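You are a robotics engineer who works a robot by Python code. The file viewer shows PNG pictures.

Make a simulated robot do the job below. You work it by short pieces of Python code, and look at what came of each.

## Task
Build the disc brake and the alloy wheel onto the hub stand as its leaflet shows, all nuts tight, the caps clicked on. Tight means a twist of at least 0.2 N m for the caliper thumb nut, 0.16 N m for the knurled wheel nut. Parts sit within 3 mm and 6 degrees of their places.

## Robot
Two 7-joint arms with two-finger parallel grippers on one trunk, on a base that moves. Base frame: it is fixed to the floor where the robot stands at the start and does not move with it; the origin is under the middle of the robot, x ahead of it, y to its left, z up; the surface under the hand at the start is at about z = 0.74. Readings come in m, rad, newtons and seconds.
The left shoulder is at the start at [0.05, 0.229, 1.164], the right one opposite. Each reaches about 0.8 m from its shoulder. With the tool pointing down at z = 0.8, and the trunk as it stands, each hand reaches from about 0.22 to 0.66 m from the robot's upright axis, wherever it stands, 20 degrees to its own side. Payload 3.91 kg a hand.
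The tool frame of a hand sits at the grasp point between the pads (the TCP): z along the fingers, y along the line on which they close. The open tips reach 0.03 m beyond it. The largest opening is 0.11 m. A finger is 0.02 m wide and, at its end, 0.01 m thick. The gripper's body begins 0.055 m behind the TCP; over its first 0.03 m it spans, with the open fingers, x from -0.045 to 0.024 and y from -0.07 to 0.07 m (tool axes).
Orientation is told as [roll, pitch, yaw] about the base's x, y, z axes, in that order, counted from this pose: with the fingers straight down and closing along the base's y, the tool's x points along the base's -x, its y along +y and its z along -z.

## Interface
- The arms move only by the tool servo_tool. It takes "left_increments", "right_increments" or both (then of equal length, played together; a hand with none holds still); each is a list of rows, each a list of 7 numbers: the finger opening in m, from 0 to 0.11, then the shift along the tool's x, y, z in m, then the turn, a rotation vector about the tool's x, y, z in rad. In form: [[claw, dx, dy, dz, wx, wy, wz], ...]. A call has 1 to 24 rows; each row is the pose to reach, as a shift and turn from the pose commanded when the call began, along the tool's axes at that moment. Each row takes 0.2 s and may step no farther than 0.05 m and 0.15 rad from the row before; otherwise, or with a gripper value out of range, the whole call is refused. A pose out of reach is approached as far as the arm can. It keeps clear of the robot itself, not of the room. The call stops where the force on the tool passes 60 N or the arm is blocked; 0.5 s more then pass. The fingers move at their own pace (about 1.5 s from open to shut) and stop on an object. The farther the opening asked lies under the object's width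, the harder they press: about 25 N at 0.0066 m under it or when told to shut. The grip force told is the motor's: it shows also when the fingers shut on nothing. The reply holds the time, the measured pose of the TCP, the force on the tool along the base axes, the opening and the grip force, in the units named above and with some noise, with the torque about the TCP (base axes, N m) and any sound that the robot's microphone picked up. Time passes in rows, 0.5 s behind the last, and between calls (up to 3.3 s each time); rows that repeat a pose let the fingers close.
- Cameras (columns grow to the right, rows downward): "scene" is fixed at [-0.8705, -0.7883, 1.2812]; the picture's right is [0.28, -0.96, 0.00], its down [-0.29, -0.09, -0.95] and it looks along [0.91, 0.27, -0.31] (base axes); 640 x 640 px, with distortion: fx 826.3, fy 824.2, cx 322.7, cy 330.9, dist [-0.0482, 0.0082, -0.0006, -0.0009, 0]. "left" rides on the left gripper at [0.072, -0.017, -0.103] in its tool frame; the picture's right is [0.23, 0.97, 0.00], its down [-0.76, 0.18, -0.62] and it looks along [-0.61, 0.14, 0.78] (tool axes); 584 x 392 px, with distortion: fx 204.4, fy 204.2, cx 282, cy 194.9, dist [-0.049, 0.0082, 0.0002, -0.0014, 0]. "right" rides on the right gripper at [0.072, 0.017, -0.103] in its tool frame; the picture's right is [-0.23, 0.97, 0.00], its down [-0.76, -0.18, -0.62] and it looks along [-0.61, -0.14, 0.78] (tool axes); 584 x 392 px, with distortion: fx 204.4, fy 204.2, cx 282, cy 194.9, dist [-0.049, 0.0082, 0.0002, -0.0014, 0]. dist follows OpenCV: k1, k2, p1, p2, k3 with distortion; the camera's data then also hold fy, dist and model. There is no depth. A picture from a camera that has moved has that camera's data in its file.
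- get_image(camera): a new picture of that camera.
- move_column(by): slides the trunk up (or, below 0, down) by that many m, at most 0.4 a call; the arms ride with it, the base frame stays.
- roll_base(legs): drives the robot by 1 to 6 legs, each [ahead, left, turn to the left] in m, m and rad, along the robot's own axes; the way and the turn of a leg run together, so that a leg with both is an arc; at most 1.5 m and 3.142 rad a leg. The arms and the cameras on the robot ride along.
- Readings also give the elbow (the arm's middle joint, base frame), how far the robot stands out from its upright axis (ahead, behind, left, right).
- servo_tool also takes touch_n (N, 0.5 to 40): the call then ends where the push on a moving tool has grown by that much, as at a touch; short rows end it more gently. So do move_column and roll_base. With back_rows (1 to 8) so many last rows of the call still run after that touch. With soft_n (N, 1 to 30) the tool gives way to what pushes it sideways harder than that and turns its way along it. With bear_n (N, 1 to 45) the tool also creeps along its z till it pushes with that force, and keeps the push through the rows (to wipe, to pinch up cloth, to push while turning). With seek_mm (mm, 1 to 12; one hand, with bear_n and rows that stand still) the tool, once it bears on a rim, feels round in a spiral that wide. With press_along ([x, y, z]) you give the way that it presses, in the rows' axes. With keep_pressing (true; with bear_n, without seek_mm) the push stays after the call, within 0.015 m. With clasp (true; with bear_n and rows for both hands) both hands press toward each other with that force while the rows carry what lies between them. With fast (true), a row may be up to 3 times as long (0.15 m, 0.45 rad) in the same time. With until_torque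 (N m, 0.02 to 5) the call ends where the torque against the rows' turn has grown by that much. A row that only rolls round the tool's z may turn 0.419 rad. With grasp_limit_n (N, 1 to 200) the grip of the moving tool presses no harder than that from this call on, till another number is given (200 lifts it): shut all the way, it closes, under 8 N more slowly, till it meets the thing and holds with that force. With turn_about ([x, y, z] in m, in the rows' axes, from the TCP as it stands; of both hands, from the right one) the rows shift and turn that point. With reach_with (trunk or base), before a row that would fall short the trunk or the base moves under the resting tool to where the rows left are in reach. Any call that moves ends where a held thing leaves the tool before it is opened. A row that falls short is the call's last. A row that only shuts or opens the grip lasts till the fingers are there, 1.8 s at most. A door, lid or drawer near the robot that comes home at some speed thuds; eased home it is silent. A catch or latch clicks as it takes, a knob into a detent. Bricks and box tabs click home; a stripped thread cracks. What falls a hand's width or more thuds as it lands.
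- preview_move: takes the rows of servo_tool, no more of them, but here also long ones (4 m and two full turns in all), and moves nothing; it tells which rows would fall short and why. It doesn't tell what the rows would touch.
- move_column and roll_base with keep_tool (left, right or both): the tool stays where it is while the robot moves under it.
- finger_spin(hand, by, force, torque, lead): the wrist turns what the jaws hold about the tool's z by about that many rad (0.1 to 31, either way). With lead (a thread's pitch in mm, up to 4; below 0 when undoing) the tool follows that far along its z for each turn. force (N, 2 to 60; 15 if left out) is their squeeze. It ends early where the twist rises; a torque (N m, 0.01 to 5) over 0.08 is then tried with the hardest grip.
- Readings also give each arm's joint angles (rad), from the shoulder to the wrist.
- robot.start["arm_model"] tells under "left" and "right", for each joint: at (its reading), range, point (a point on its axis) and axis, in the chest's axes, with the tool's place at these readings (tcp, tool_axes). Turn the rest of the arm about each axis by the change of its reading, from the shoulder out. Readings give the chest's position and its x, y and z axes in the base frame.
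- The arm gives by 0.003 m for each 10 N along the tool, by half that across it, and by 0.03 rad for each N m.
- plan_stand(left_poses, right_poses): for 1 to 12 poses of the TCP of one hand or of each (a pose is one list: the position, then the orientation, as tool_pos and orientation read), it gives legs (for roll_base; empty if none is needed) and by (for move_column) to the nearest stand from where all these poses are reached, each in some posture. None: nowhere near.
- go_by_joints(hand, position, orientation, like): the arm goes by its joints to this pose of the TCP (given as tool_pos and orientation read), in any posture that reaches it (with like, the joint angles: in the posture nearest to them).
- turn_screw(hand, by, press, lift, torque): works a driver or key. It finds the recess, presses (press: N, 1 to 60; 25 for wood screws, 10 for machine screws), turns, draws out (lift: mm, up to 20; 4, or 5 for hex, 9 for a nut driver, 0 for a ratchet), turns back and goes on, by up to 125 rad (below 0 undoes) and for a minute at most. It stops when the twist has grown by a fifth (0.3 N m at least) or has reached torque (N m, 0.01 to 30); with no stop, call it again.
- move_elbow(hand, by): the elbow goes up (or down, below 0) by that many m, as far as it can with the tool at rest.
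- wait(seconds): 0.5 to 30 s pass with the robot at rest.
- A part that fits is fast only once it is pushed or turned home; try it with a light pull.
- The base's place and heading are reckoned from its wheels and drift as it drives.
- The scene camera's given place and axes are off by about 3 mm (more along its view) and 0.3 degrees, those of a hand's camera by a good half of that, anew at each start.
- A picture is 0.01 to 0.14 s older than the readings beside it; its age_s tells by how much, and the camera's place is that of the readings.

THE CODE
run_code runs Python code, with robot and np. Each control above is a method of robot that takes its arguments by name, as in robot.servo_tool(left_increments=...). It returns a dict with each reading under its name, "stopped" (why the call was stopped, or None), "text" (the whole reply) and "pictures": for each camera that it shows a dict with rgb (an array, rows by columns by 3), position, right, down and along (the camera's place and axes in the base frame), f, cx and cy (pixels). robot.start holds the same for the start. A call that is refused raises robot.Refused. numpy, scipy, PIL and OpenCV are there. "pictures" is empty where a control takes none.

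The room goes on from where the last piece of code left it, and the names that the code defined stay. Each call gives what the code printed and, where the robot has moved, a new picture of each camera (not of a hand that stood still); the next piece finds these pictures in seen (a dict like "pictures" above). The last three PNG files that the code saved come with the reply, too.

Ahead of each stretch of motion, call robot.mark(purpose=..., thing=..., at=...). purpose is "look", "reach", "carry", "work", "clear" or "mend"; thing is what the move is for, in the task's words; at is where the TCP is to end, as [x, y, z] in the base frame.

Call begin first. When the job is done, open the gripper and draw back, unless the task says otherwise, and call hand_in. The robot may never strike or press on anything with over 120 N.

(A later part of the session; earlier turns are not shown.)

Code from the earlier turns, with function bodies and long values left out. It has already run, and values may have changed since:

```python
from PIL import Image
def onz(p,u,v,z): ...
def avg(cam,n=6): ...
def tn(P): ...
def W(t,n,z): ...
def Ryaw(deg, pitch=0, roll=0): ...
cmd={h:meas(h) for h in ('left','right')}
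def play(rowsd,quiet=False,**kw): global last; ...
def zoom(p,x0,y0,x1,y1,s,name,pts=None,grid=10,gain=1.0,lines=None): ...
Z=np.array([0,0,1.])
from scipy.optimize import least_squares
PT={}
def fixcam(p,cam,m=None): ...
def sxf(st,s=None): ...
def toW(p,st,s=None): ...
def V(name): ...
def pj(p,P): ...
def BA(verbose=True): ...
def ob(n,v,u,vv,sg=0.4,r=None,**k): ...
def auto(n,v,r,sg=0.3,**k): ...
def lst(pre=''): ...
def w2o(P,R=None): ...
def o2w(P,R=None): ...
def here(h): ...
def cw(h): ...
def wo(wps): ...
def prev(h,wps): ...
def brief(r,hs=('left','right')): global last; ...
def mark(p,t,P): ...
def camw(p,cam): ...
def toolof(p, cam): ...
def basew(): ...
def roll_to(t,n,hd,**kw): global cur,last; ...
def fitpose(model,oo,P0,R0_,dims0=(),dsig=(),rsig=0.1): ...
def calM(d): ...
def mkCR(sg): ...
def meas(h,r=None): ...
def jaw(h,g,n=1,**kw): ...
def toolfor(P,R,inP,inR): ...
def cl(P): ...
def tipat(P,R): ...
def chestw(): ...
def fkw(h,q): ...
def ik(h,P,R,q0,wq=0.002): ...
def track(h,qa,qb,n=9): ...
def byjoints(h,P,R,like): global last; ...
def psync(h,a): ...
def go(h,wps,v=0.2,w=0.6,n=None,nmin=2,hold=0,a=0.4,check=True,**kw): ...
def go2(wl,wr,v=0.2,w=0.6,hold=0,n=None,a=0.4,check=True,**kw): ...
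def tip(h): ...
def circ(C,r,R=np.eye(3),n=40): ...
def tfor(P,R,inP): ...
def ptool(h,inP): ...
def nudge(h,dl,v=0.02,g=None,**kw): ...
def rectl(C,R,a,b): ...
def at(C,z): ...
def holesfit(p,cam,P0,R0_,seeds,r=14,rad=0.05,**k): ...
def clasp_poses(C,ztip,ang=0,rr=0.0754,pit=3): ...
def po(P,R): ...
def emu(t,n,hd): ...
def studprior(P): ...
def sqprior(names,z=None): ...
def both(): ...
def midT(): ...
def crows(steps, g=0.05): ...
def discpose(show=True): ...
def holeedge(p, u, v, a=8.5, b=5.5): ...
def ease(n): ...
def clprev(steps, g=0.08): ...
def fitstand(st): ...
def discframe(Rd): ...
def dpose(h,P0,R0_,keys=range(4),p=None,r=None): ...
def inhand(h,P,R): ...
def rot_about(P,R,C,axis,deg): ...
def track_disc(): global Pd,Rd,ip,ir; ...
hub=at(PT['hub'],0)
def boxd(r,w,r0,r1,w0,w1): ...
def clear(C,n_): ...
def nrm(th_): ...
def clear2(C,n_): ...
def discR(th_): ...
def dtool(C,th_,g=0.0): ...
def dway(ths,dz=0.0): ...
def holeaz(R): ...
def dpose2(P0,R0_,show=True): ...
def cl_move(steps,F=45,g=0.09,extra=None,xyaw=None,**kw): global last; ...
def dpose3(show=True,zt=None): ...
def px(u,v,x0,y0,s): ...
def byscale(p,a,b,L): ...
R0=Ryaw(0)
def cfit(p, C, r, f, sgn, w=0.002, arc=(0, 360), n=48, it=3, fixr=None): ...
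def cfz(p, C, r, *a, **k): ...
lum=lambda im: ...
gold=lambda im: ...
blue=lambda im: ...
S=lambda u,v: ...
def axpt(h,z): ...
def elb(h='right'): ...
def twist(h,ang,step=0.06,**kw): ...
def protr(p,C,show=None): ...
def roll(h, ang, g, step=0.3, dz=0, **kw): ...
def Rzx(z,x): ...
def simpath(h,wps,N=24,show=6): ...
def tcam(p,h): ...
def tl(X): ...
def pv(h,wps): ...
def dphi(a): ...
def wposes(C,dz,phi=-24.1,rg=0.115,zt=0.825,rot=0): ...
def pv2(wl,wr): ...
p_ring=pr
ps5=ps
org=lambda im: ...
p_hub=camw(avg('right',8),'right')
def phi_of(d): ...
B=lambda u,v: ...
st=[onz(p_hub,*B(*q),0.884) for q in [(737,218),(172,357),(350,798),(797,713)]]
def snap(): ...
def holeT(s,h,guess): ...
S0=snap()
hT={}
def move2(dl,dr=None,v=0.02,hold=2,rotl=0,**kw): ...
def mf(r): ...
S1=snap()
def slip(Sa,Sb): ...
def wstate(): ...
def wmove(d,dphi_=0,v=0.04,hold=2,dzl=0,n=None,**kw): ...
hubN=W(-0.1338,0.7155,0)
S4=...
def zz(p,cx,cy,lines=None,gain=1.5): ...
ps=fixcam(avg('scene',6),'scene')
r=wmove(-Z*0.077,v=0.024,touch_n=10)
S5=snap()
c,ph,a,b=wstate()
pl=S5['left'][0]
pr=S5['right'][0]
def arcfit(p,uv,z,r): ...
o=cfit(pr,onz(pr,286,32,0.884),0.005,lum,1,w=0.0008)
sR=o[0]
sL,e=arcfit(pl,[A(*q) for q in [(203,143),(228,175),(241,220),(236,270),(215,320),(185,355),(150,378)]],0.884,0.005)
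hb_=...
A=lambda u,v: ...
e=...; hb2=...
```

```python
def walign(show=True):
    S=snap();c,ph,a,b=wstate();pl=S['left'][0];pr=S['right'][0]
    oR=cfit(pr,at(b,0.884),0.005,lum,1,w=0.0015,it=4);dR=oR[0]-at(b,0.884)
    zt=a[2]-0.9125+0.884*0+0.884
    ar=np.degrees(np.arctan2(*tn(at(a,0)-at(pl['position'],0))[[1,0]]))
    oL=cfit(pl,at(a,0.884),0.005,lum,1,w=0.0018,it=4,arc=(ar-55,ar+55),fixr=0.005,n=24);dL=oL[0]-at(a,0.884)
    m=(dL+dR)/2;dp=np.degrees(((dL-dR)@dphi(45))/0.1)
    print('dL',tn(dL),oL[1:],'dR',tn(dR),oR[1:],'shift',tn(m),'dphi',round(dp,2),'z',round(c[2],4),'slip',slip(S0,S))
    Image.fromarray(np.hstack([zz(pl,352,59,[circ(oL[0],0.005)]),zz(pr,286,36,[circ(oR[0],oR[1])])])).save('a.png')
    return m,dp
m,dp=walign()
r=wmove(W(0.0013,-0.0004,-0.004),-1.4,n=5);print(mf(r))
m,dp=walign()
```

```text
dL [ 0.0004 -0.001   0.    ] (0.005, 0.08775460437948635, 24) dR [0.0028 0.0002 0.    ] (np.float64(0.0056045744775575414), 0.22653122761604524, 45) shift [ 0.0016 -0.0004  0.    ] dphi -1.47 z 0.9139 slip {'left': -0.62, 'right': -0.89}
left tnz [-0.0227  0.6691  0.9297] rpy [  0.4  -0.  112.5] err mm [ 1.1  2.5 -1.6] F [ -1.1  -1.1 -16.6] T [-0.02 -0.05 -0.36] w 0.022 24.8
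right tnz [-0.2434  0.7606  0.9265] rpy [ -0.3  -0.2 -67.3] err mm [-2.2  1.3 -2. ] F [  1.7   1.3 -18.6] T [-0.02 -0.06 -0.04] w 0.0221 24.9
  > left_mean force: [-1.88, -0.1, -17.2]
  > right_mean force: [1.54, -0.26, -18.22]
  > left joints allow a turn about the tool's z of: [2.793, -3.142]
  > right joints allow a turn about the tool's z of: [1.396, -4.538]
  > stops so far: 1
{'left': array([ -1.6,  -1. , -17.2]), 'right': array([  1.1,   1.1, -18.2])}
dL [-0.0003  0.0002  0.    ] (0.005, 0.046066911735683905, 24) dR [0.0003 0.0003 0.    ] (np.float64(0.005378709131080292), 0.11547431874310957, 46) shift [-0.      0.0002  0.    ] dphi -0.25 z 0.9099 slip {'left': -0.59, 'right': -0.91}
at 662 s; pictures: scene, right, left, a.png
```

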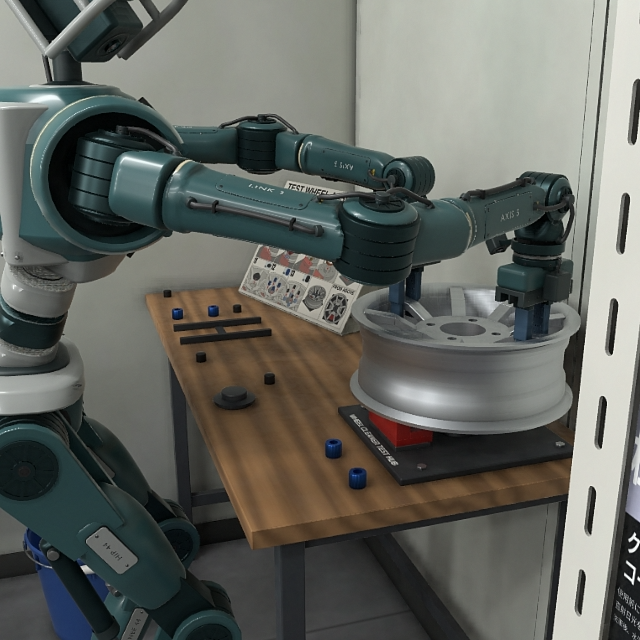

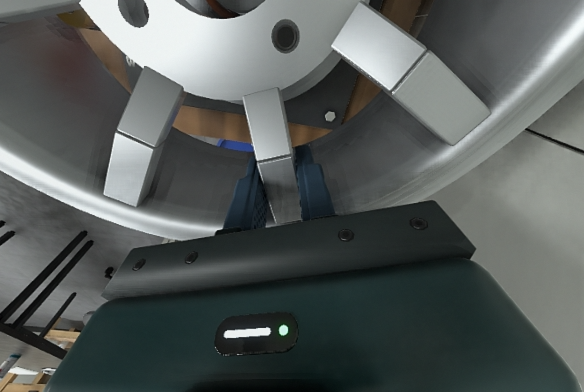

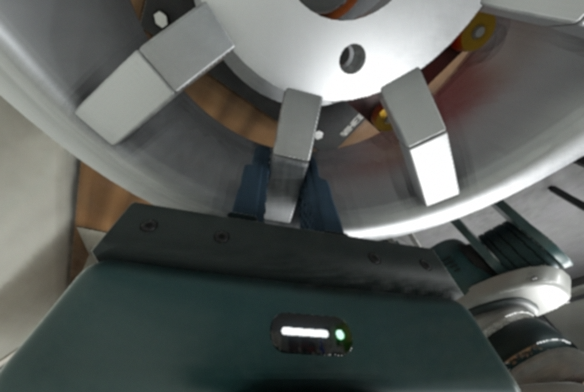

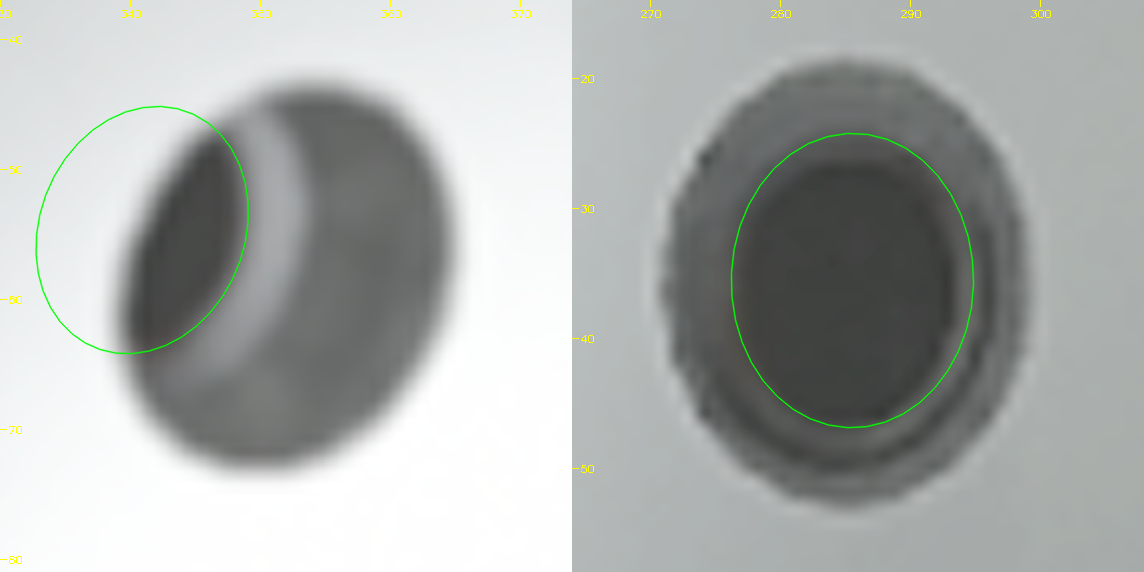

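```python
r=wmove(-Z*0.060,-0.15,n=22,touch_n=8)
c,ph,a,b=wstate();print(tn(c),ph)
S6=snap();print('slip',slip(S0,S6))
pl=S6['left'][0];pr=S6['right'][0]
Image.fromarray(np.vstack([zoom(pl,280,0,410,85,8,None,gain=1.3),zoom(pr,175,0,305,60,8,None,gain=1.3)])).save('b.png')
```

```text
left tnz [-0.0238  0.669   0.8812] rpy [ -0.    0.  112.6] err mm [0. 0. 0.] F [ -1.2  -0.8 -14.9] T [ 0.01  0.01 -0.27] w 0.022 25.1
right tnz [-0.2421  0.7607  0.8781] rpy [  0.1  -0.3 -67.2] err mm [0. 0. 0.] F [  0.3   0.1 -14. ] T [-0.06  0.02 -0.03] w 0.0221 25.4
  > left joints allow a turn about the tool's z of: [2.793, -3.142]
  > right joints allow a turn about the tool's z of: [1.396, -4.538]
  > stops so far: 1
  > stopped in row 20 (right hand): the force on the tool changed by as much as was asked; the commanded pose now lies on the row's line, as far along as the tool got
STOPPED stopped in row 20 (right hand): the force on the tool changed by as much as was asked; the commanded pose now lies on the row's line, as far along as the tool got
[-0.1334  0.7144  0.8613] -45.82195793703388
slip {'left': -0.46, 'right': -0.94}
at 666 s; pictures: scene, right, left, b.png
```

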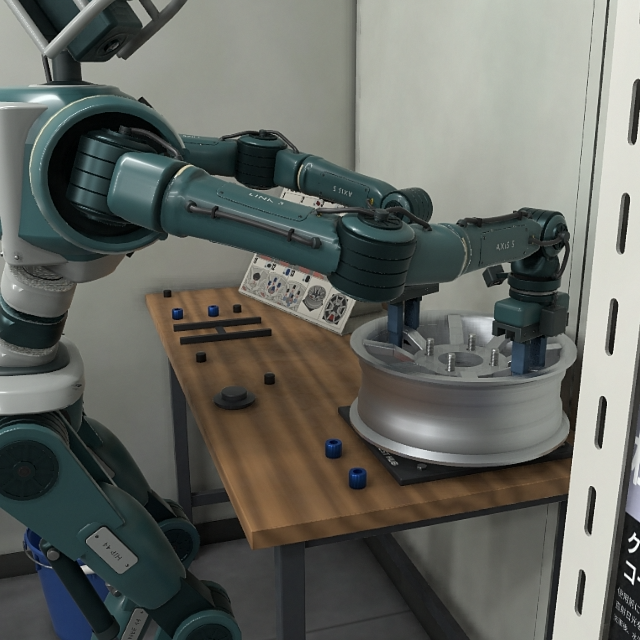

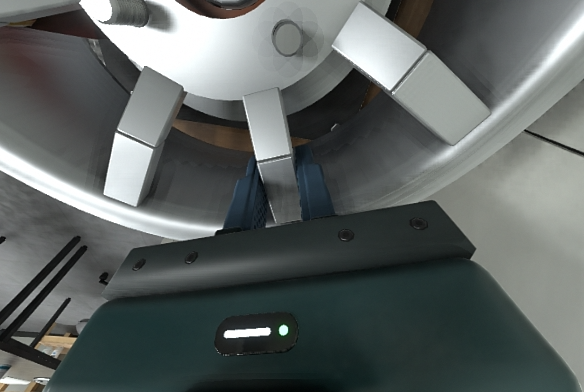

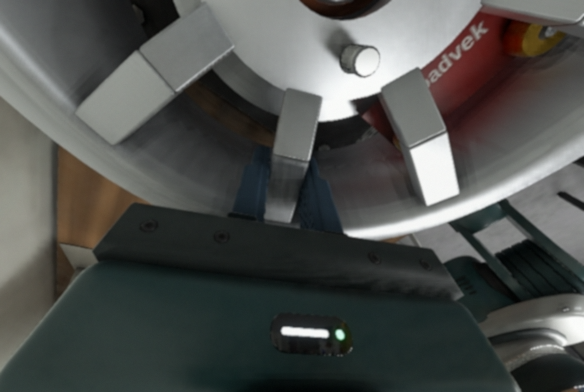

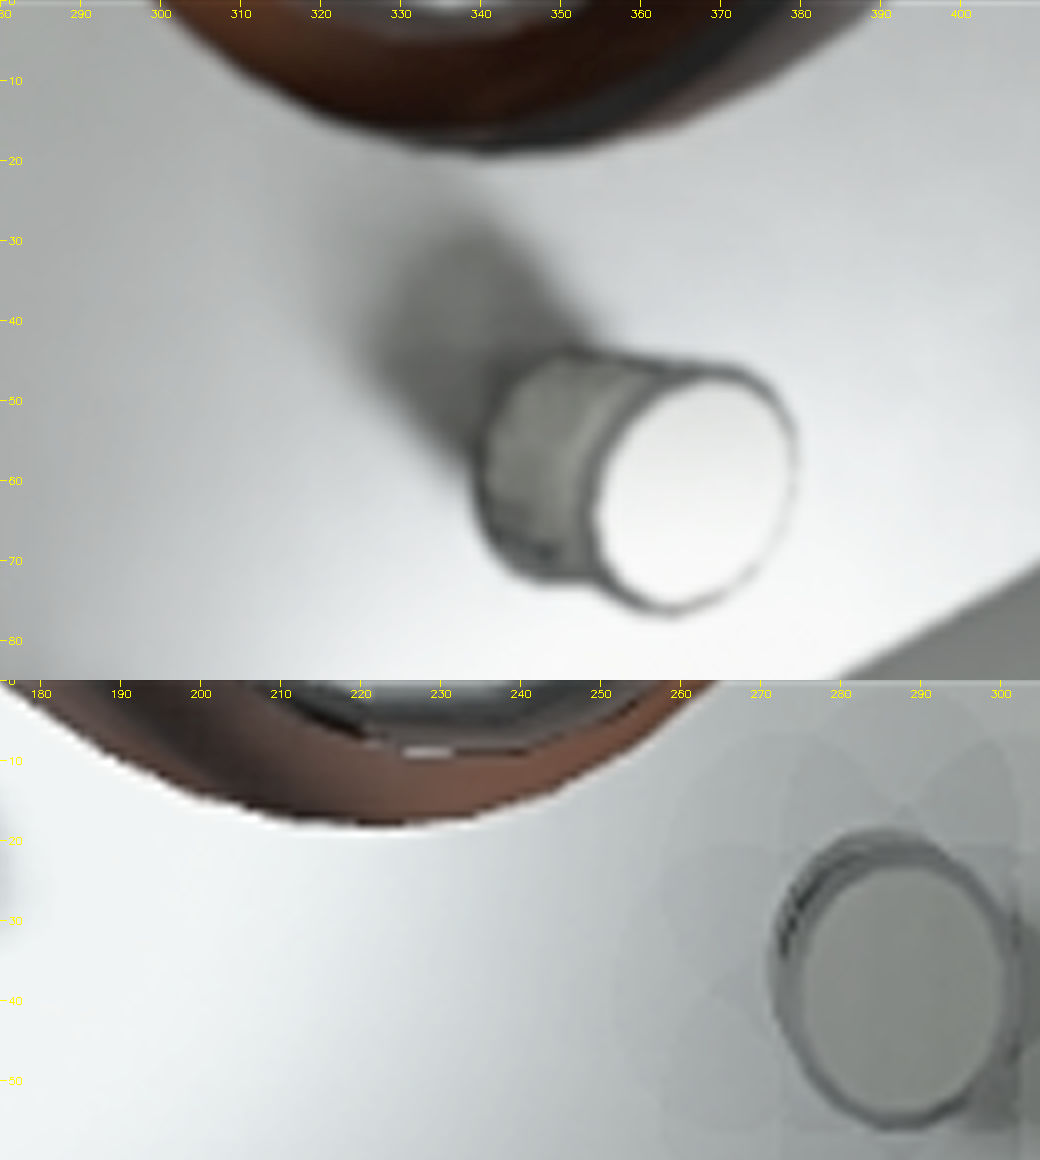

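```python
pl=camw(avg('left',12),'left');pr=camw(avg('right',12),'right')
oR=cfit(pr,at(b,0.884),0.005,lum,-1,w=0.0012,it=4);print('stud R - hole',tn(oR[0]-at(b,0.884)),oR[1:])
oL=cfit(pl,at(a,0.884),0.005,lum,-1,w=0.0012,it=4);print('stud L - hole',tn(oL[0]-at(a,0.884)),oL[1:])
bl=cfit(pl,at(c,a[2]),0.0332,lum,1,w=0.002,arc=(-70,0),fixr=0.0332);br=cfit(pr,at(c,b[2]),0.0332,lum,1,w=0.002,arc=(120,185),fixr=0.0332);print(tn(bl[0]),bl[1:],tn(br[0]),br[1:])
z1=zoom(pl,290,0,400,30,10,None,gain=2.2,lines=[circ(bl[0]-Z*0.022,0.0332,n=120)])
z2=zoom(pr,165,0,275,30,10,None,gain=2.2,lines=[circ(br[0]-Z*0.022,0.0332,n=120)])
Image.fromarray(np.vstack([zoom(pl,290,0,400,30,10,None,gain=2.2),z1,zoom(pr,165,0,275,30,10,None,gain=2.2),z2])).save('a.png')
i=cfit(p_hub,W(-0.1333,0.7152,0.8385),0.027,org,1,w=0.002,arc=(190,350));o=cfit(p_hub,W(-0.1333,0.7152,0.8385),0.0325,org,-1,w=0.002,arc=(-20,200));print('ring earlier',tn(i[0]),i[1:],tn(o[0]),o[1:],'studs centre',tn(np.mean(st,0)))
```

```text
stud R - hole [-0.0008  0.0006  0.    ] (np.float64(0.00496790949169998), 0.03908120337938175, 48)
stud L - hole [-0.0004  0.0012  0.    ] (np.float64(0.004949621636927007), 0.045533434832813365, 48)
[-0.1336  0.7141  0.8605] (0.0332, 0.043955299278319176, 46) [-0.1334  0.7154  0.8621] (0.0332, 0.04119405920309516, 33)
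ring earlier [-0.1337  0.7157  0.8385] (np.float64(0.02729914101340587), 0.0783804962074218, 48) [-0.1337  0.7154  0.8385] (np.float64(0.03283627769285466), 0.07698358250442586, 48) studs centre [-0.1333  0.7152  0.884 ]
at 666 s; pictures: a.png
```

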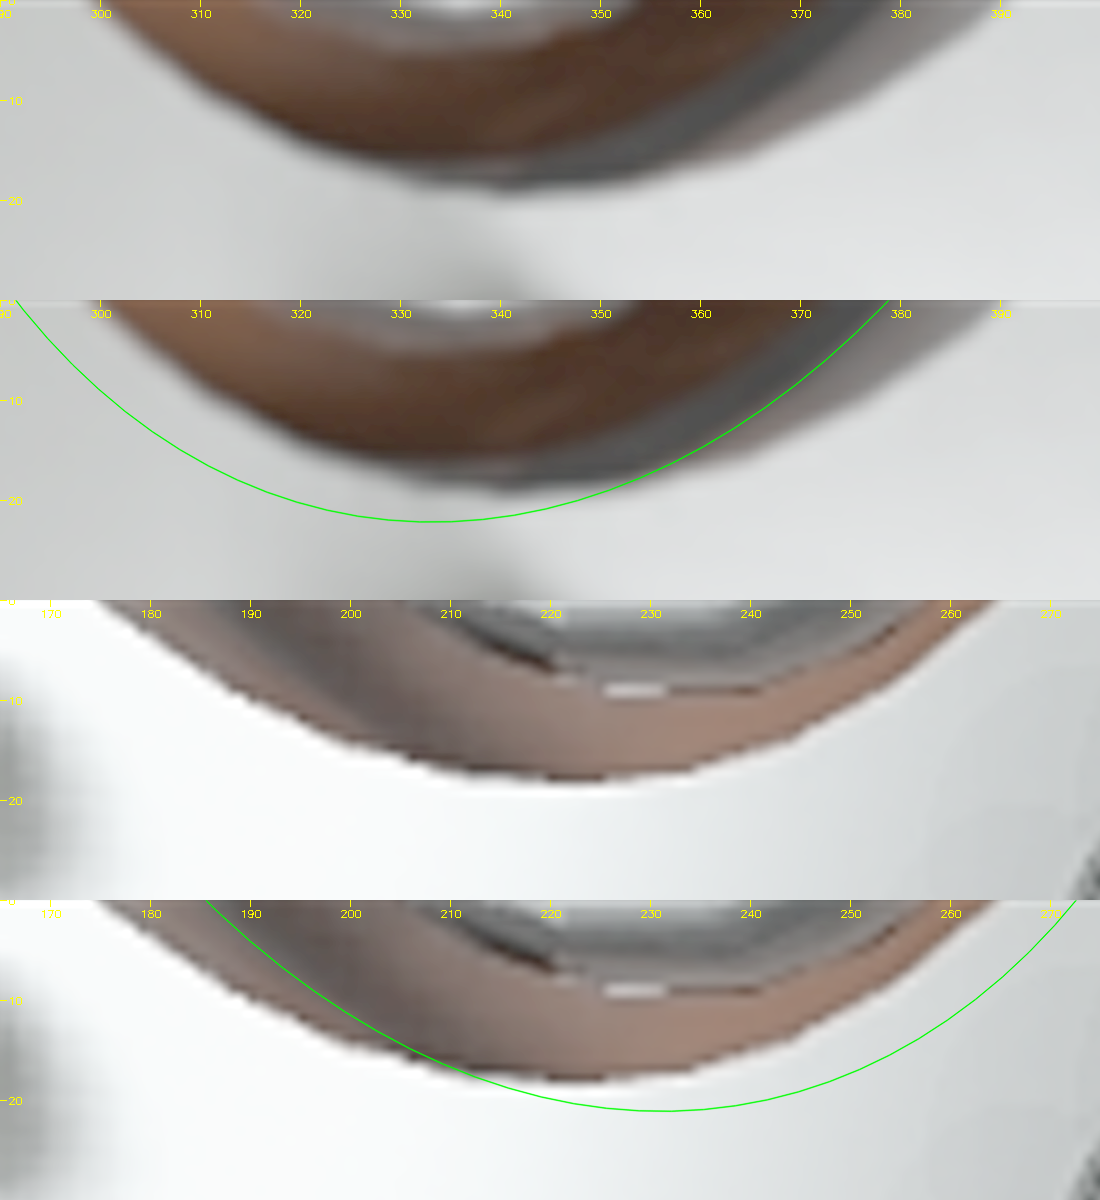

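```python
d=W(-0.0009,0.0012,0)
r=move2([Z*0.0015+d*0.3,d+Z*0.0015,d-Z*0.011],v=0.007,touch_n=8)
c,ph,a,b=wstate();print(tn(c),ph)
pl=camw(avg('left',8),'left');pr=camw(avg('right',8),'right')
oR=cfit(pr,at(b,0.884),0.005,lum,-1,w=0.0012,it=4);print('stud R - hole',tn(oR[0]-at(b,0.884)),oR[1:])
oL=cfit(pl,at(a,0.884),0.005,lum,-1,w=0.0012,it=4);print('stud L - hole',tn(oL[0]-at(a,0.884)),oL[1:])
Image.fromarray(np.vstack([zoom(pl,290,0,400,30,10,None,gain=2.2),zoom(pr,165,0,275,30,10,None,gain=2.2)])).save('a.png')
```

```text
left tnz [-0.0244  0.6704  0.8726] rpy [  0.1  -0.2 112.7] err mm [0. 0. 0.] F [  0.6  -1.4 -14.5] T [-0.07 -0.01 -0.14] w 0.022 25.0
right tnz [-0.2434  0.7622  0.8722] rpy [  0.   -0.1 -67.2] err mm [0. 0. 0.] F [  0.4  -0.9 -16. ] T [-0.1  -0.01 -0.06] w 0.0221 25.1
  > left_mean force: [-2.72, 3.76, -10.65]
  > right_mean force: [1.64, -2.42, -13.65]
  > left joints allow a turn about the tool's z of: [2.793, -3.142]
  > right joints allow a turn about the tool's z of: [1.396, -4.538]
  > stops so far: 1
  > stopped in row 14 (left hand): the force on the tool changed by as much as was asked; the commanded pose now lies on the row's line, as far along as the tool got
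STOPPED stopped in row 14 (left hand): the force on the tool changed by as much as was asked; the commanded pose now lies on the row's line, as far along as the tool got
[-0.1343  0.7159  0.854 ] -45.43102972179553
stud R - hole [ 0.0002 -0.0011  0.    ] (np.float64(0.0050890254839044856), 0.032188715490042485, 48)
stud L - hole [ 0.0007 -0.0001  0.    ] (np.float64(0.004927862938265762), 0.043057566487172266, 48)
at 670 s; pictures: scene, right, left, a.png
```

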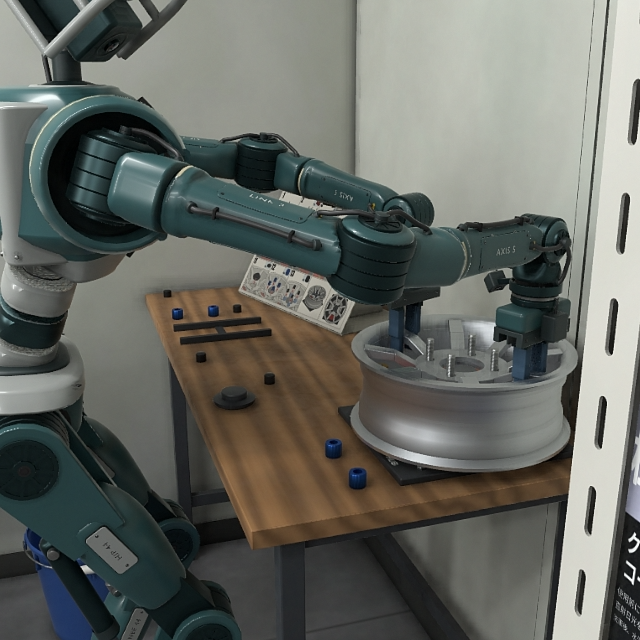

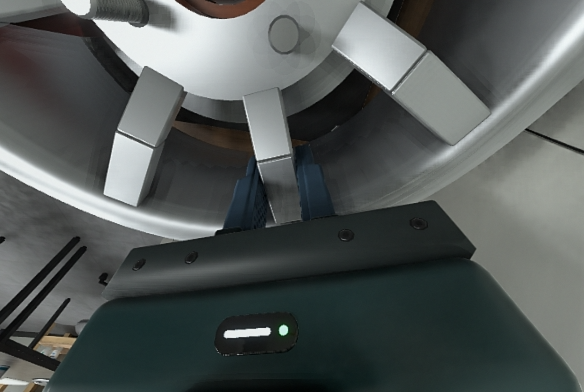

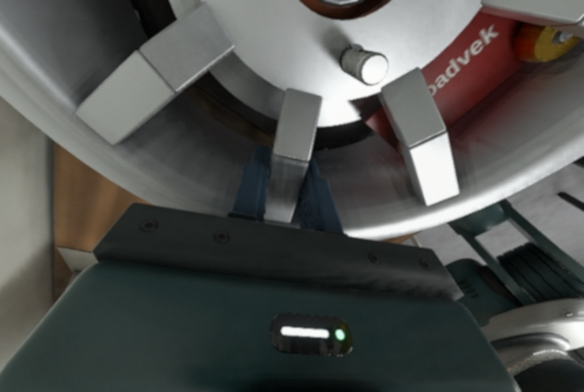

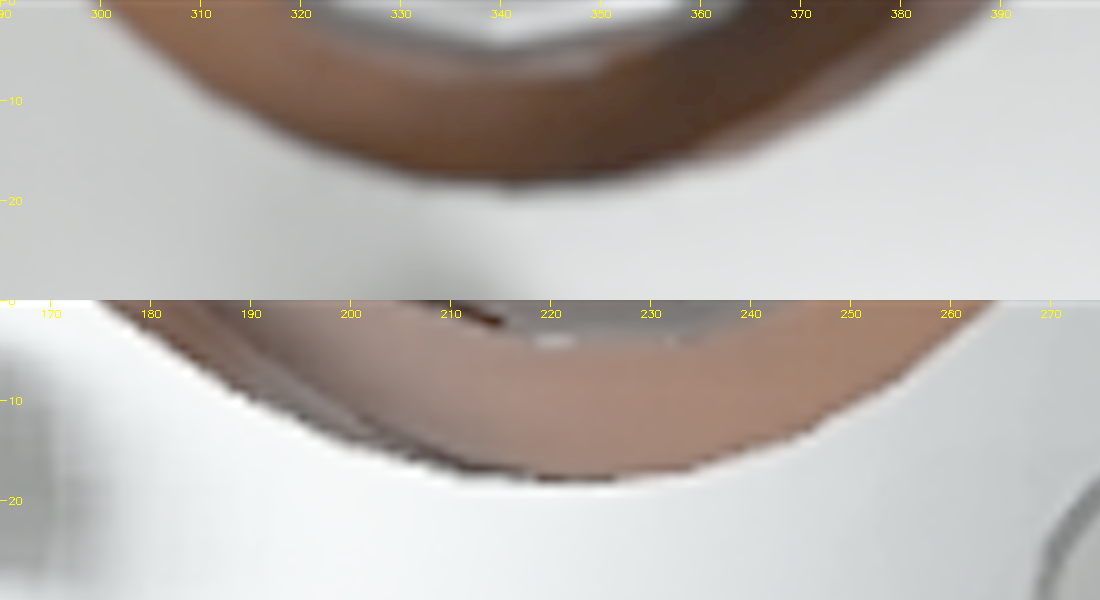

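```python
r=move2([-Z*0.0045],v=0.005,hold=3);print(mf(r))
c,ph,a,b=wstate();print(tn(c),ph,tn(a),tn(b))
```

```text
left tnz [-0.0243  0.6701  0.8726] rpy [  0.   -0.2 112.8] err mm [ 0.1 -0.3  4.5] F [-2.2  3.6 -7.3] T [ 0.03  0.04 -0.06] w 0.022 25.5
right tnz [-0.2434  0.7622  0.8721] rpy [  0.1  -0.1 -67.1] err mm [ 0.  -0.   4.5] F [ 1.8  0.7 -6.7] T [-0.01 -0.02 -0.04] w 0.0221 25.5
  > left_mean force: [0.0, -3.81, -6.09]
  > right_mean force: [2.36, 0.18, -6.54]
  > left joints allow a turn about the tool's z of: [2.793, -3.142]
  > right joints allow a turn about the tool's z of: [1.396, -4.538]
  > stops so far: 1
{'left': array([-2.1,  3.2, -6.1]), 'right': array([ 2.1,  1.2, -6.5])}
[-0.1342  0.7157  0.854 ] -45.47745996966067 [-0.0989  0.6798  0.8516] [-0.1696  0.7517  0.8564]
at 672 s; pictures: scene
```

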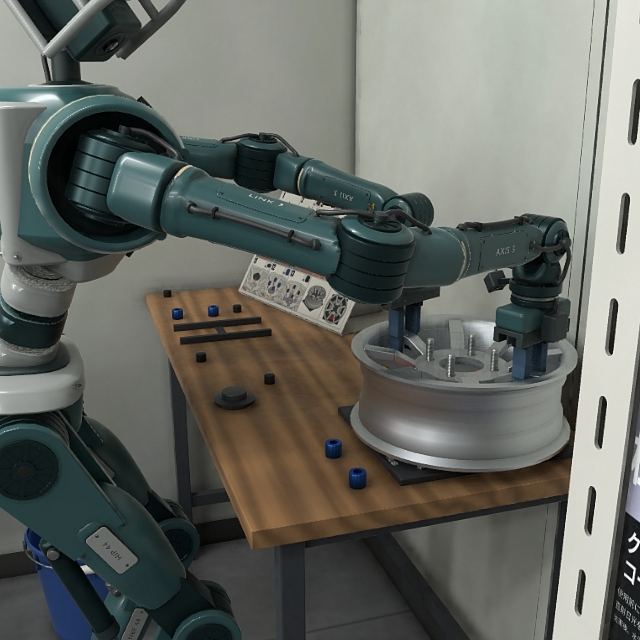

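```python
r=move2([-Z*0.0028],v=0.006,hold=0)
mark('clear','wheel',here('right')[0]+Z*0.07)
r=play({h:[(cmd[h][0],cmd[h][1],0.040)]*2 for h in ('left','right')})
wl=[(cw('left')[0]+Z*0.075,cw('left')[1],0.04)];wr=[(cw('right')[0]+Z*0.075,cw('right')[1],0.04)]
r=go2(wl,wr,v=0.08,a=0,hold=1)
pl=camw(avg('left',8),'left');pr=camw(avg('right',8),'right');ps=fixcam(avg('scene',10),'scene');p_wL,p_wR=pl,pr
ztop=0.8305+0.022
zoom(ps,340,300,590,485,4.6,'c.png',gain=1.3,lines=[circ(at(hub,ztop-0.0934),0.165),circ(at(hub,ztop+0.0286),0.165),circ(at(hub,ztop),0.0332)]);
zoom(ps,410,325,520,390,10,'b.png',gain=1.3,pts=[at(PT[s],ztop) for s in ('s1','s2','s3','s4')],lines=[circ(at(hub,ztop),0.0332)]);
```

```text
left tnz [-0.0244  0.67    0.8726] rpy [  0.   -0.2 112.8] err mm [-0.  -0.3  7.3] F [-1.3  2.1  1.4] T [ 0.11  0.04 -0.12] w 0.022 24.7
right tnz [-0.2433  0.7621  0.8721] rpy [  0.1  -0.1 -67.1] err mm [ 0.1 -0.1  7.3] F [-0.1  2.5 -1.6] T [-0.01 -0.03  0.  ] w 0.0221 25.0
  > left joints allow a turn about the tool's z of: [2.793, -3.142]
  > right joints allow a turn about the tool's z of: [1.396, -4.538]
  > stops so far: 1
left tnz [-0.0247  0.6678  0.8744] rpy [  0.    0.1 112.7] err mm [-0.3 -2.6  9.1] F [-0.2 -0.8  0.2] T [-0.05  0.    0.01] w 0.0397 0.0
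right tnz [-0.2422  0.761   0.8744] rpy [ -0.   -0.  -66.9] err mm [ 1.2 -1.2  9.5] F [ 0.1  0.3 -0.1] T [0.   0.   0.01] w 0.04 0.1
  > left_mean force: [-0.27, -0.27, -4.31]
  > right_mean force: [0.29, -0.04, -3.23]
  > left joints allow a turn about the tool's z of: [2.793, -3.142]
  > right joints allow a turn about the tool's z of: [1.396, -4.538]
  > stops so far: 1
left tnz [-0.0244  0.6681  0.9431] rpy [ -0.   -0.1 112.7] err mm [-0.  -2.3  2.8] F [-0.2  0.7  0. ] T [-0.04  0.01  0.  ] w 0.0397 0.1
right tnz [-0.2422  0.7611  0.9403] rpy [ -0.   -0.1 -67.1] err mm [ 1.2 -1.1  0.4] F [-0.6  0.8  0.1] T [-0.01  0.01  0.  ] w 0.04 0.0
  > left joints allow a turn about the tool's z of: [2.793, -3.142]
  > right joints allow a turn about the tool's z of: [1.396, -4.538]
  > stops so far: 1
at 676 s; pictures: scene, right, left, c.png, b.png
```

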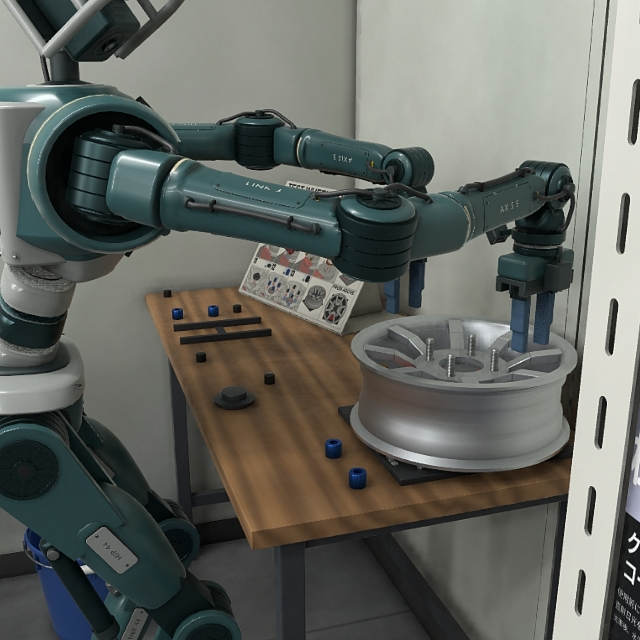

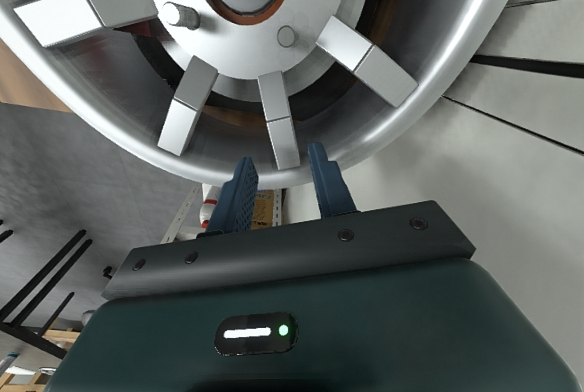

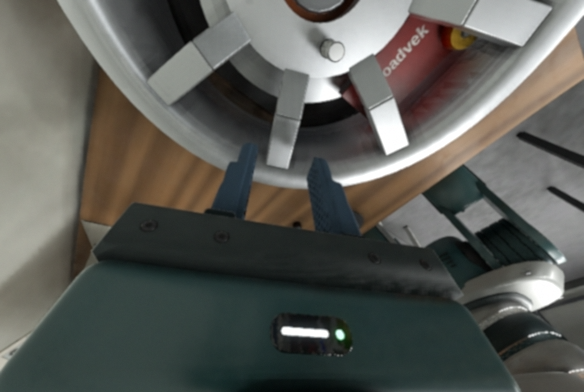

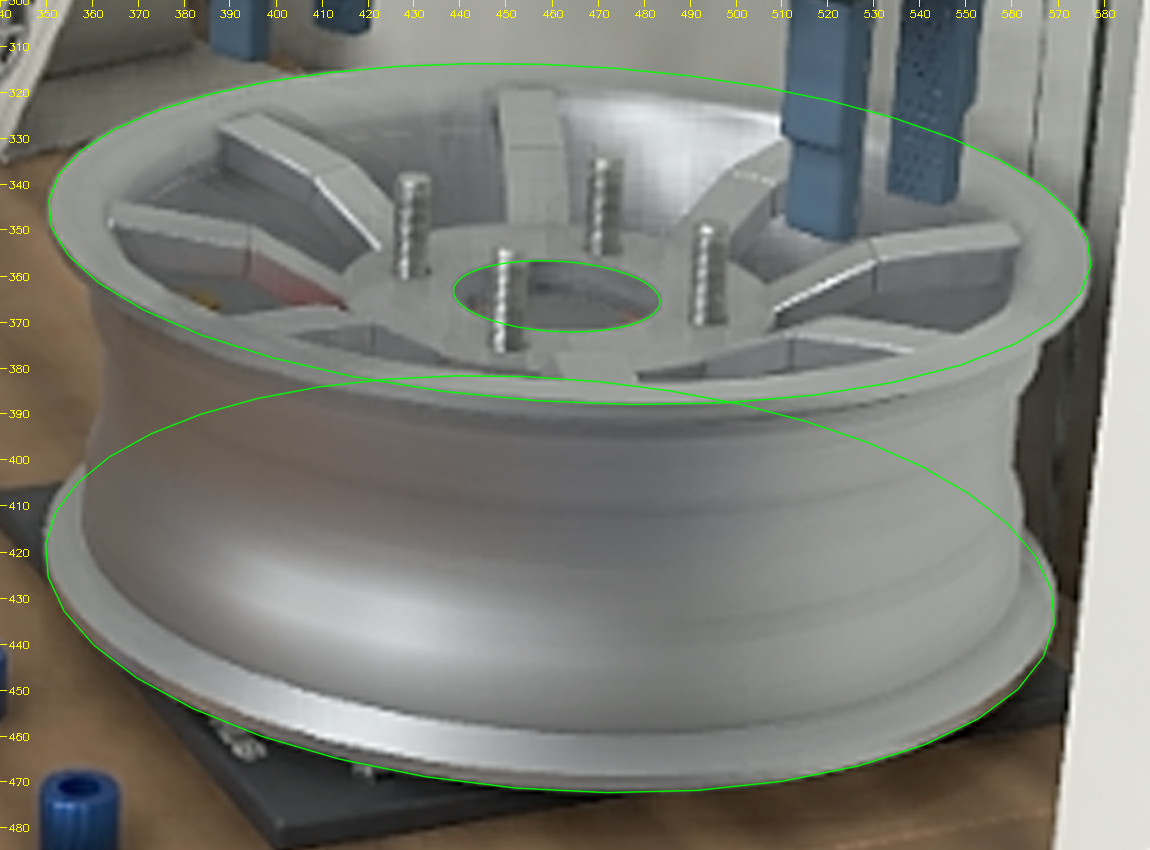

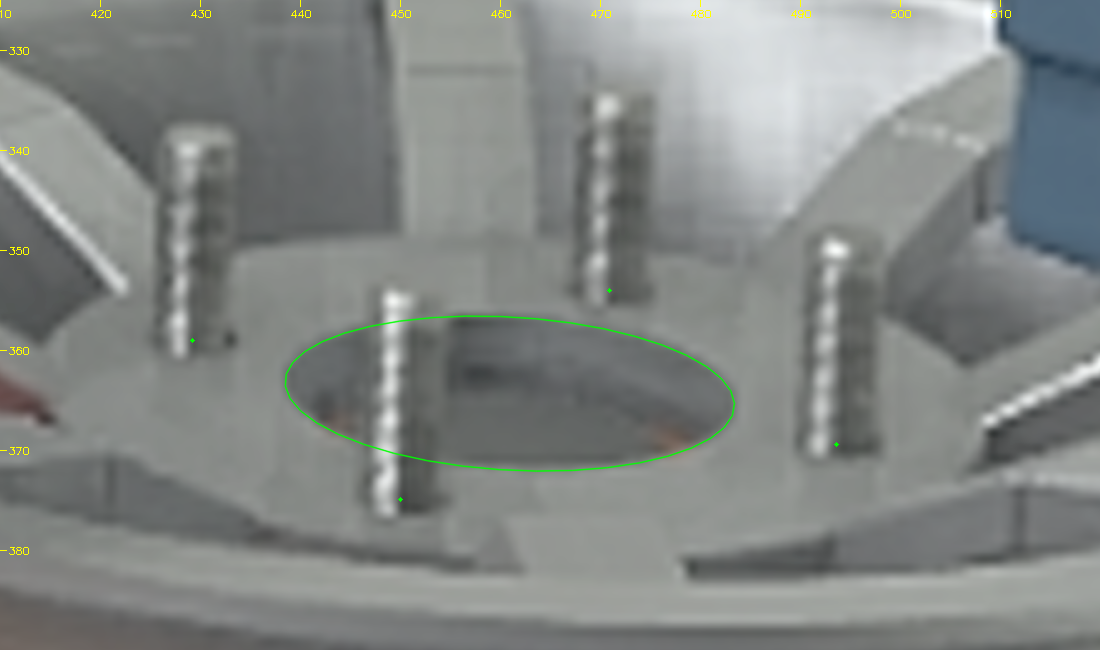

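```python
A=lambda u,v:px(u,v,105,120,7);S=lambda u,v:px(u,v,185,345,11)
def circ2(obs_,x0):
    def f(x):
        return np.concatenate([[np.linalg.norm(onz(p,*q,x[2])[:2]-x[:2])-x[3] for q in qs] for p,qs in obs_])*1000
    s=least_squares(f,x0);return tn(s.x[:3]),round(s.x[3],4),np.round(s.fun,1)
c0=W(0.10,0.417,0.75)
print('flange',circ2([(p_ring,[A(*q) for q in [(67,230),(120,125),(245,85),(400,125),(540,240),(600,385),(540,490),(420,521),(85,300)]]),(ps5,[S(*q) for q in [(303,585),(776,572),(380,650),(520,672),(660,648),(350,535),(730,525)]])],[*c0,0.037]))
print('knob',circ2([(p_ring,[A(*q) for q in [(118,312),(160,247),(235,230),(350,270),(440,365),(452,420),(410,485),(350,500),(240,472),(140,385)]]),(ps5,[S(*q) for q in [(398,510),(680,500),(530,562),(540,448),(450,548),(630,545)]])],[c0[0],c0[1],0.763,0.022]))
zoom(ps,205,380,265,415,18,'b.png',gain=1.9);
B=lambda u,v:px(u,v,360,65,12)
c1=W(0.322,0.40,0.756)
print('cap2 top',circ2([(p_ring,[B(*q) for q in [(208,390),(260,280),(400,205),(490,235),(517,320),(460,440),(330,515),(240,485)]]),(ps5,[S(*q) for q in [(118,95),(226,92),(172,112)]])],[*c1,0.009]))
c1=W(0.175,0.497,0.756)
print('cap1 top',circ2([(p_ring,[A(*q) for q in [(924,663),(980,625),(1042,672),(990,710),(945,695),(1020,640)]]),(ps5,[S(*q) for q in [(868,327),(985,322),(927,347)]])],[*c1,0.009]))
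zoom(ps,258,365,282,390,30,'a.png',gain=2.2);
```

```text
flange (array([0.0939, 0.4161, 0.7473]), np.float64(0.0353), array([ 0.4, -0.5, -0.3, -0.1, -0.1,  0.7,  0.1, -0. ,  0.2,  0.5,  0.6, -0.4,  0.9, -1. ,  0.1, -0.8]))
knob (array([0.0929, 0.4163, 0.7598]), np.float64(0.0215), array([-0.1, -0.3,  0.1, -0.1, -0.1, -0.3, -0.6, -0.4, -0.3, -0. , -0.3, -0.2,  1.2,  1.5, -0.8,  0.7]))
cap2 top (array([0.3119, 0.3996, 0.7536]), np.float64(0.0094), array([ 0.2, -0.5, -0.7, -0.1,  0.2,  0. ,  0.4,  0.3,  0.7, -0.9,  0.3]))
cap1 top (array([0.1626, 0.4947, 0.7537]), np.float64(0.0094), array([ 0.1,  0.2,  0. ,  0.1, -0.2, -0.3, -0. ,  0.1, -0. ]))
at 676 s; pictures: b.png, a.png
```

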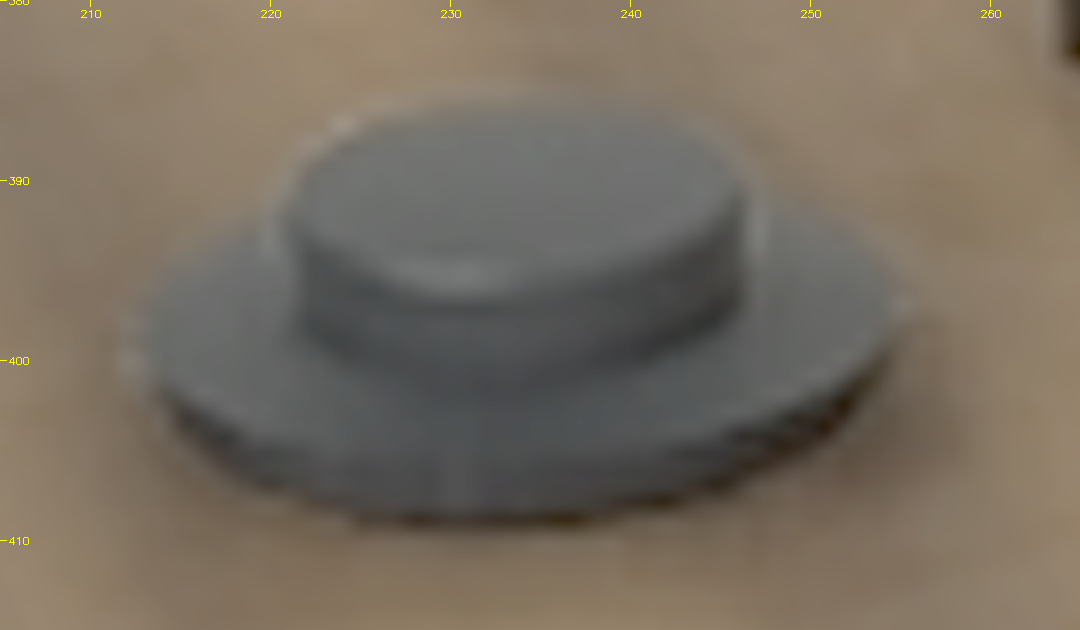

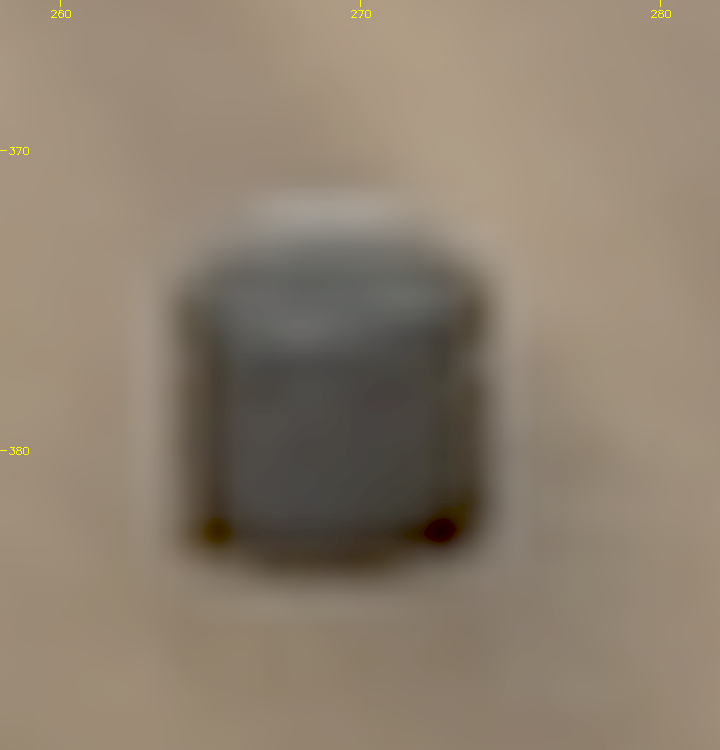

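```python
capC=W(0.0935,0.4162,0.760);bA=W(0.599,0.479,0.760)
Ph=tipat(at(capC,0.785),R0);RA=Ryaw(45);PA=tipat(at(bA,0.795),RA)
wr=[(W(-0.16,0.60,0.945),Ryaw(-40),0.056),(W(-0.02,0.47,0.92),Ryaw(-10),0.056),(Ph+Z*0.04,R0,0.056),(Ph,R0,0.056)]
wl=[(W(0.20,0.58,0.95),Ryaw(95),0.036),(W(0.45,0.49,0.92),Ryaw(60),0.036),(PA+Z*0.04,RA,0.036),(PA,RA,0.036)]
mark('reach','centre cap',tipat(at(capC,0.75),R0))
r=go2(wl,wr,v=0.17,w=0.7,hold=1,a=0.5)
pr=camw(avg('right',8),'right');pl=camw(avg('left',8),'left');p_bA=pl
zoom(pr,215,90,355,205,8,'a.png',gain=1.8);
```

```text
left tnz [0.5982 0.474  0.823 ] rpy [-0.1  0.  45.4] err mm [-0.9 -5.  -1.5] F [-0.1 -0.1  0.3] T [-0.02 -0.    0.  ] w 0.0361 0.0
right tnz [0.094  0.4153 0.8114] rpy [-0.2 -0.3 -0.1] err mm [ 0.5 -0.9 -3.1] F [ 0.7 -0.3  0.8] T [-0.02 -0.01 -0.01] w 0.0556 0.0
  > left joints allow a turn about the tool's z of: [0.524, -5.236]
  > right joints allow a turn about the tool's z of: [1.396, -5.061]
  > stops so far: 1
at 681 s; pictures: scene, right, left, a.png
```

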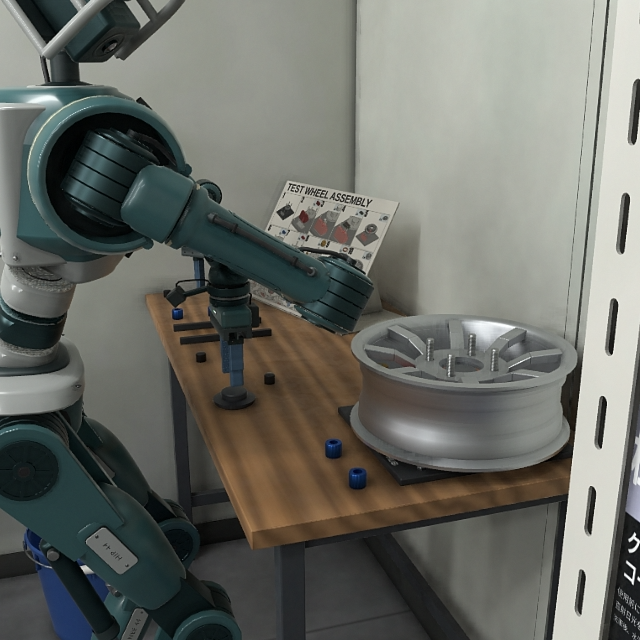

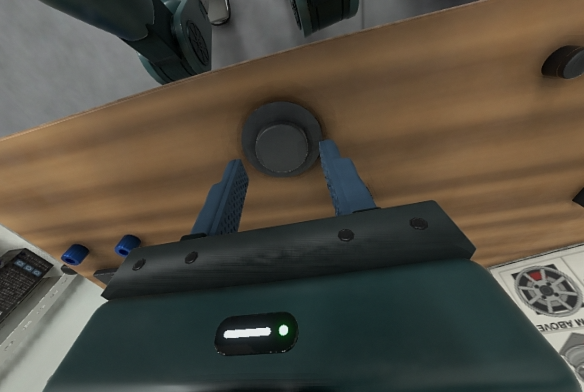

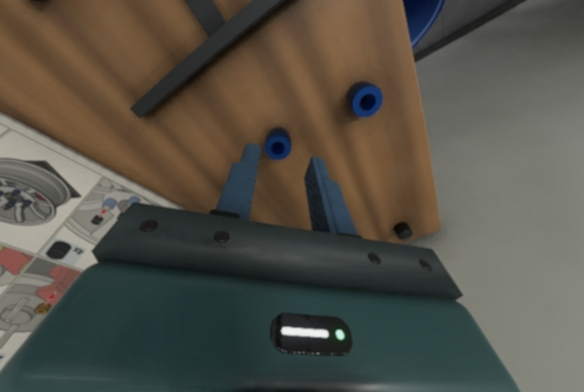

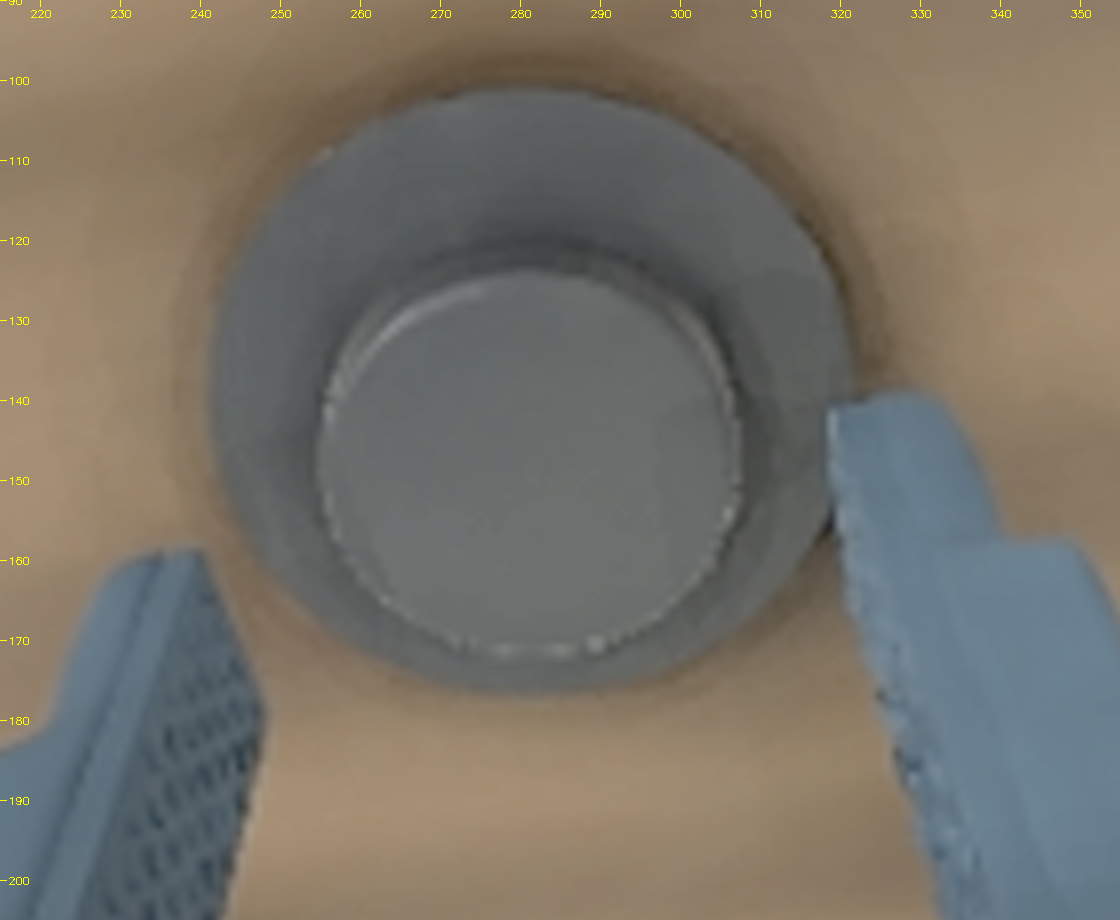

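```python
fl=cfit(pr,at(capC,0.748),0.0355,org,1,w=0.003);print(tn(fl[0]),fl[1:],tn(axpt('right',0.748)),tn(tip('right')))
d=fl[0]-axpt('right',0.748);zt=tip('right')[2]
r=nudge('right',[d+Z*(0.765-zt),d+Z*(0.756-zt)],v=0.05)
r=nudge('right',[-Z*0.011],v=0.012,touch_n=2.5)
pr=camw(avg('right',8),'right');zt=tip('right')[2]
fl=cfit(pr,at(fl[0],zt),0.0355,org,1,w=0.003);print(tn(fl[0]-axpt('right',zt)),fl[1:],tn(tip('right')))
zoom(pr,215,105,355,215,8,'a.png',gain=1.8);
```

```text
[0.093  0.4171 0.748 ] (np.float64(0.035556100205457034), 0.0833170509265714, 46) [0.0932 0.416  0.748 ] [0.0939 0.4155 0.7819]
right tnz [0.0947 0.4164 0.7866] rpy [-0.2 -0.2 -0.1] err mm [ 1.4 -0.9 -2. ] F [-0.4  0.9  0.9] T [0.02 0.02 0.02] w 0.0556 0.2
  > right joints allow a turn about the tool's z of: [1.571, -5.061]
  > stops so far: 1
right tnz [0.0931 0.4175 0.7783] rpy [-0.3 -0.2 -0.1] err mm [0. 0. 0.] F [-0.1  0.7  0.5] T [-0.01  0.02  0.01] w 0.0556 0.0
  > right joints allow a turn about the tool's z of: [1.745, -5.061]
  > stops so far: 1
  > stopped in row 6 (right hand): the force on the tool changed by as much as was asked; the commanded pose now lies on the row's line, as far along as the tool got
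STOPPED stopped in row 6 (right hand): the force on the tool changed by as much as was asked; the commanded pose now lies on the row's line, as far along as the tool got
[-0.0003 -0.0011  0.    ] (np.float64(0.03525498278446632), 0.13824914304380945, 44) [0.093  0.4176 0.7488]
at 684 s; pictures: scene, right, a.png
```

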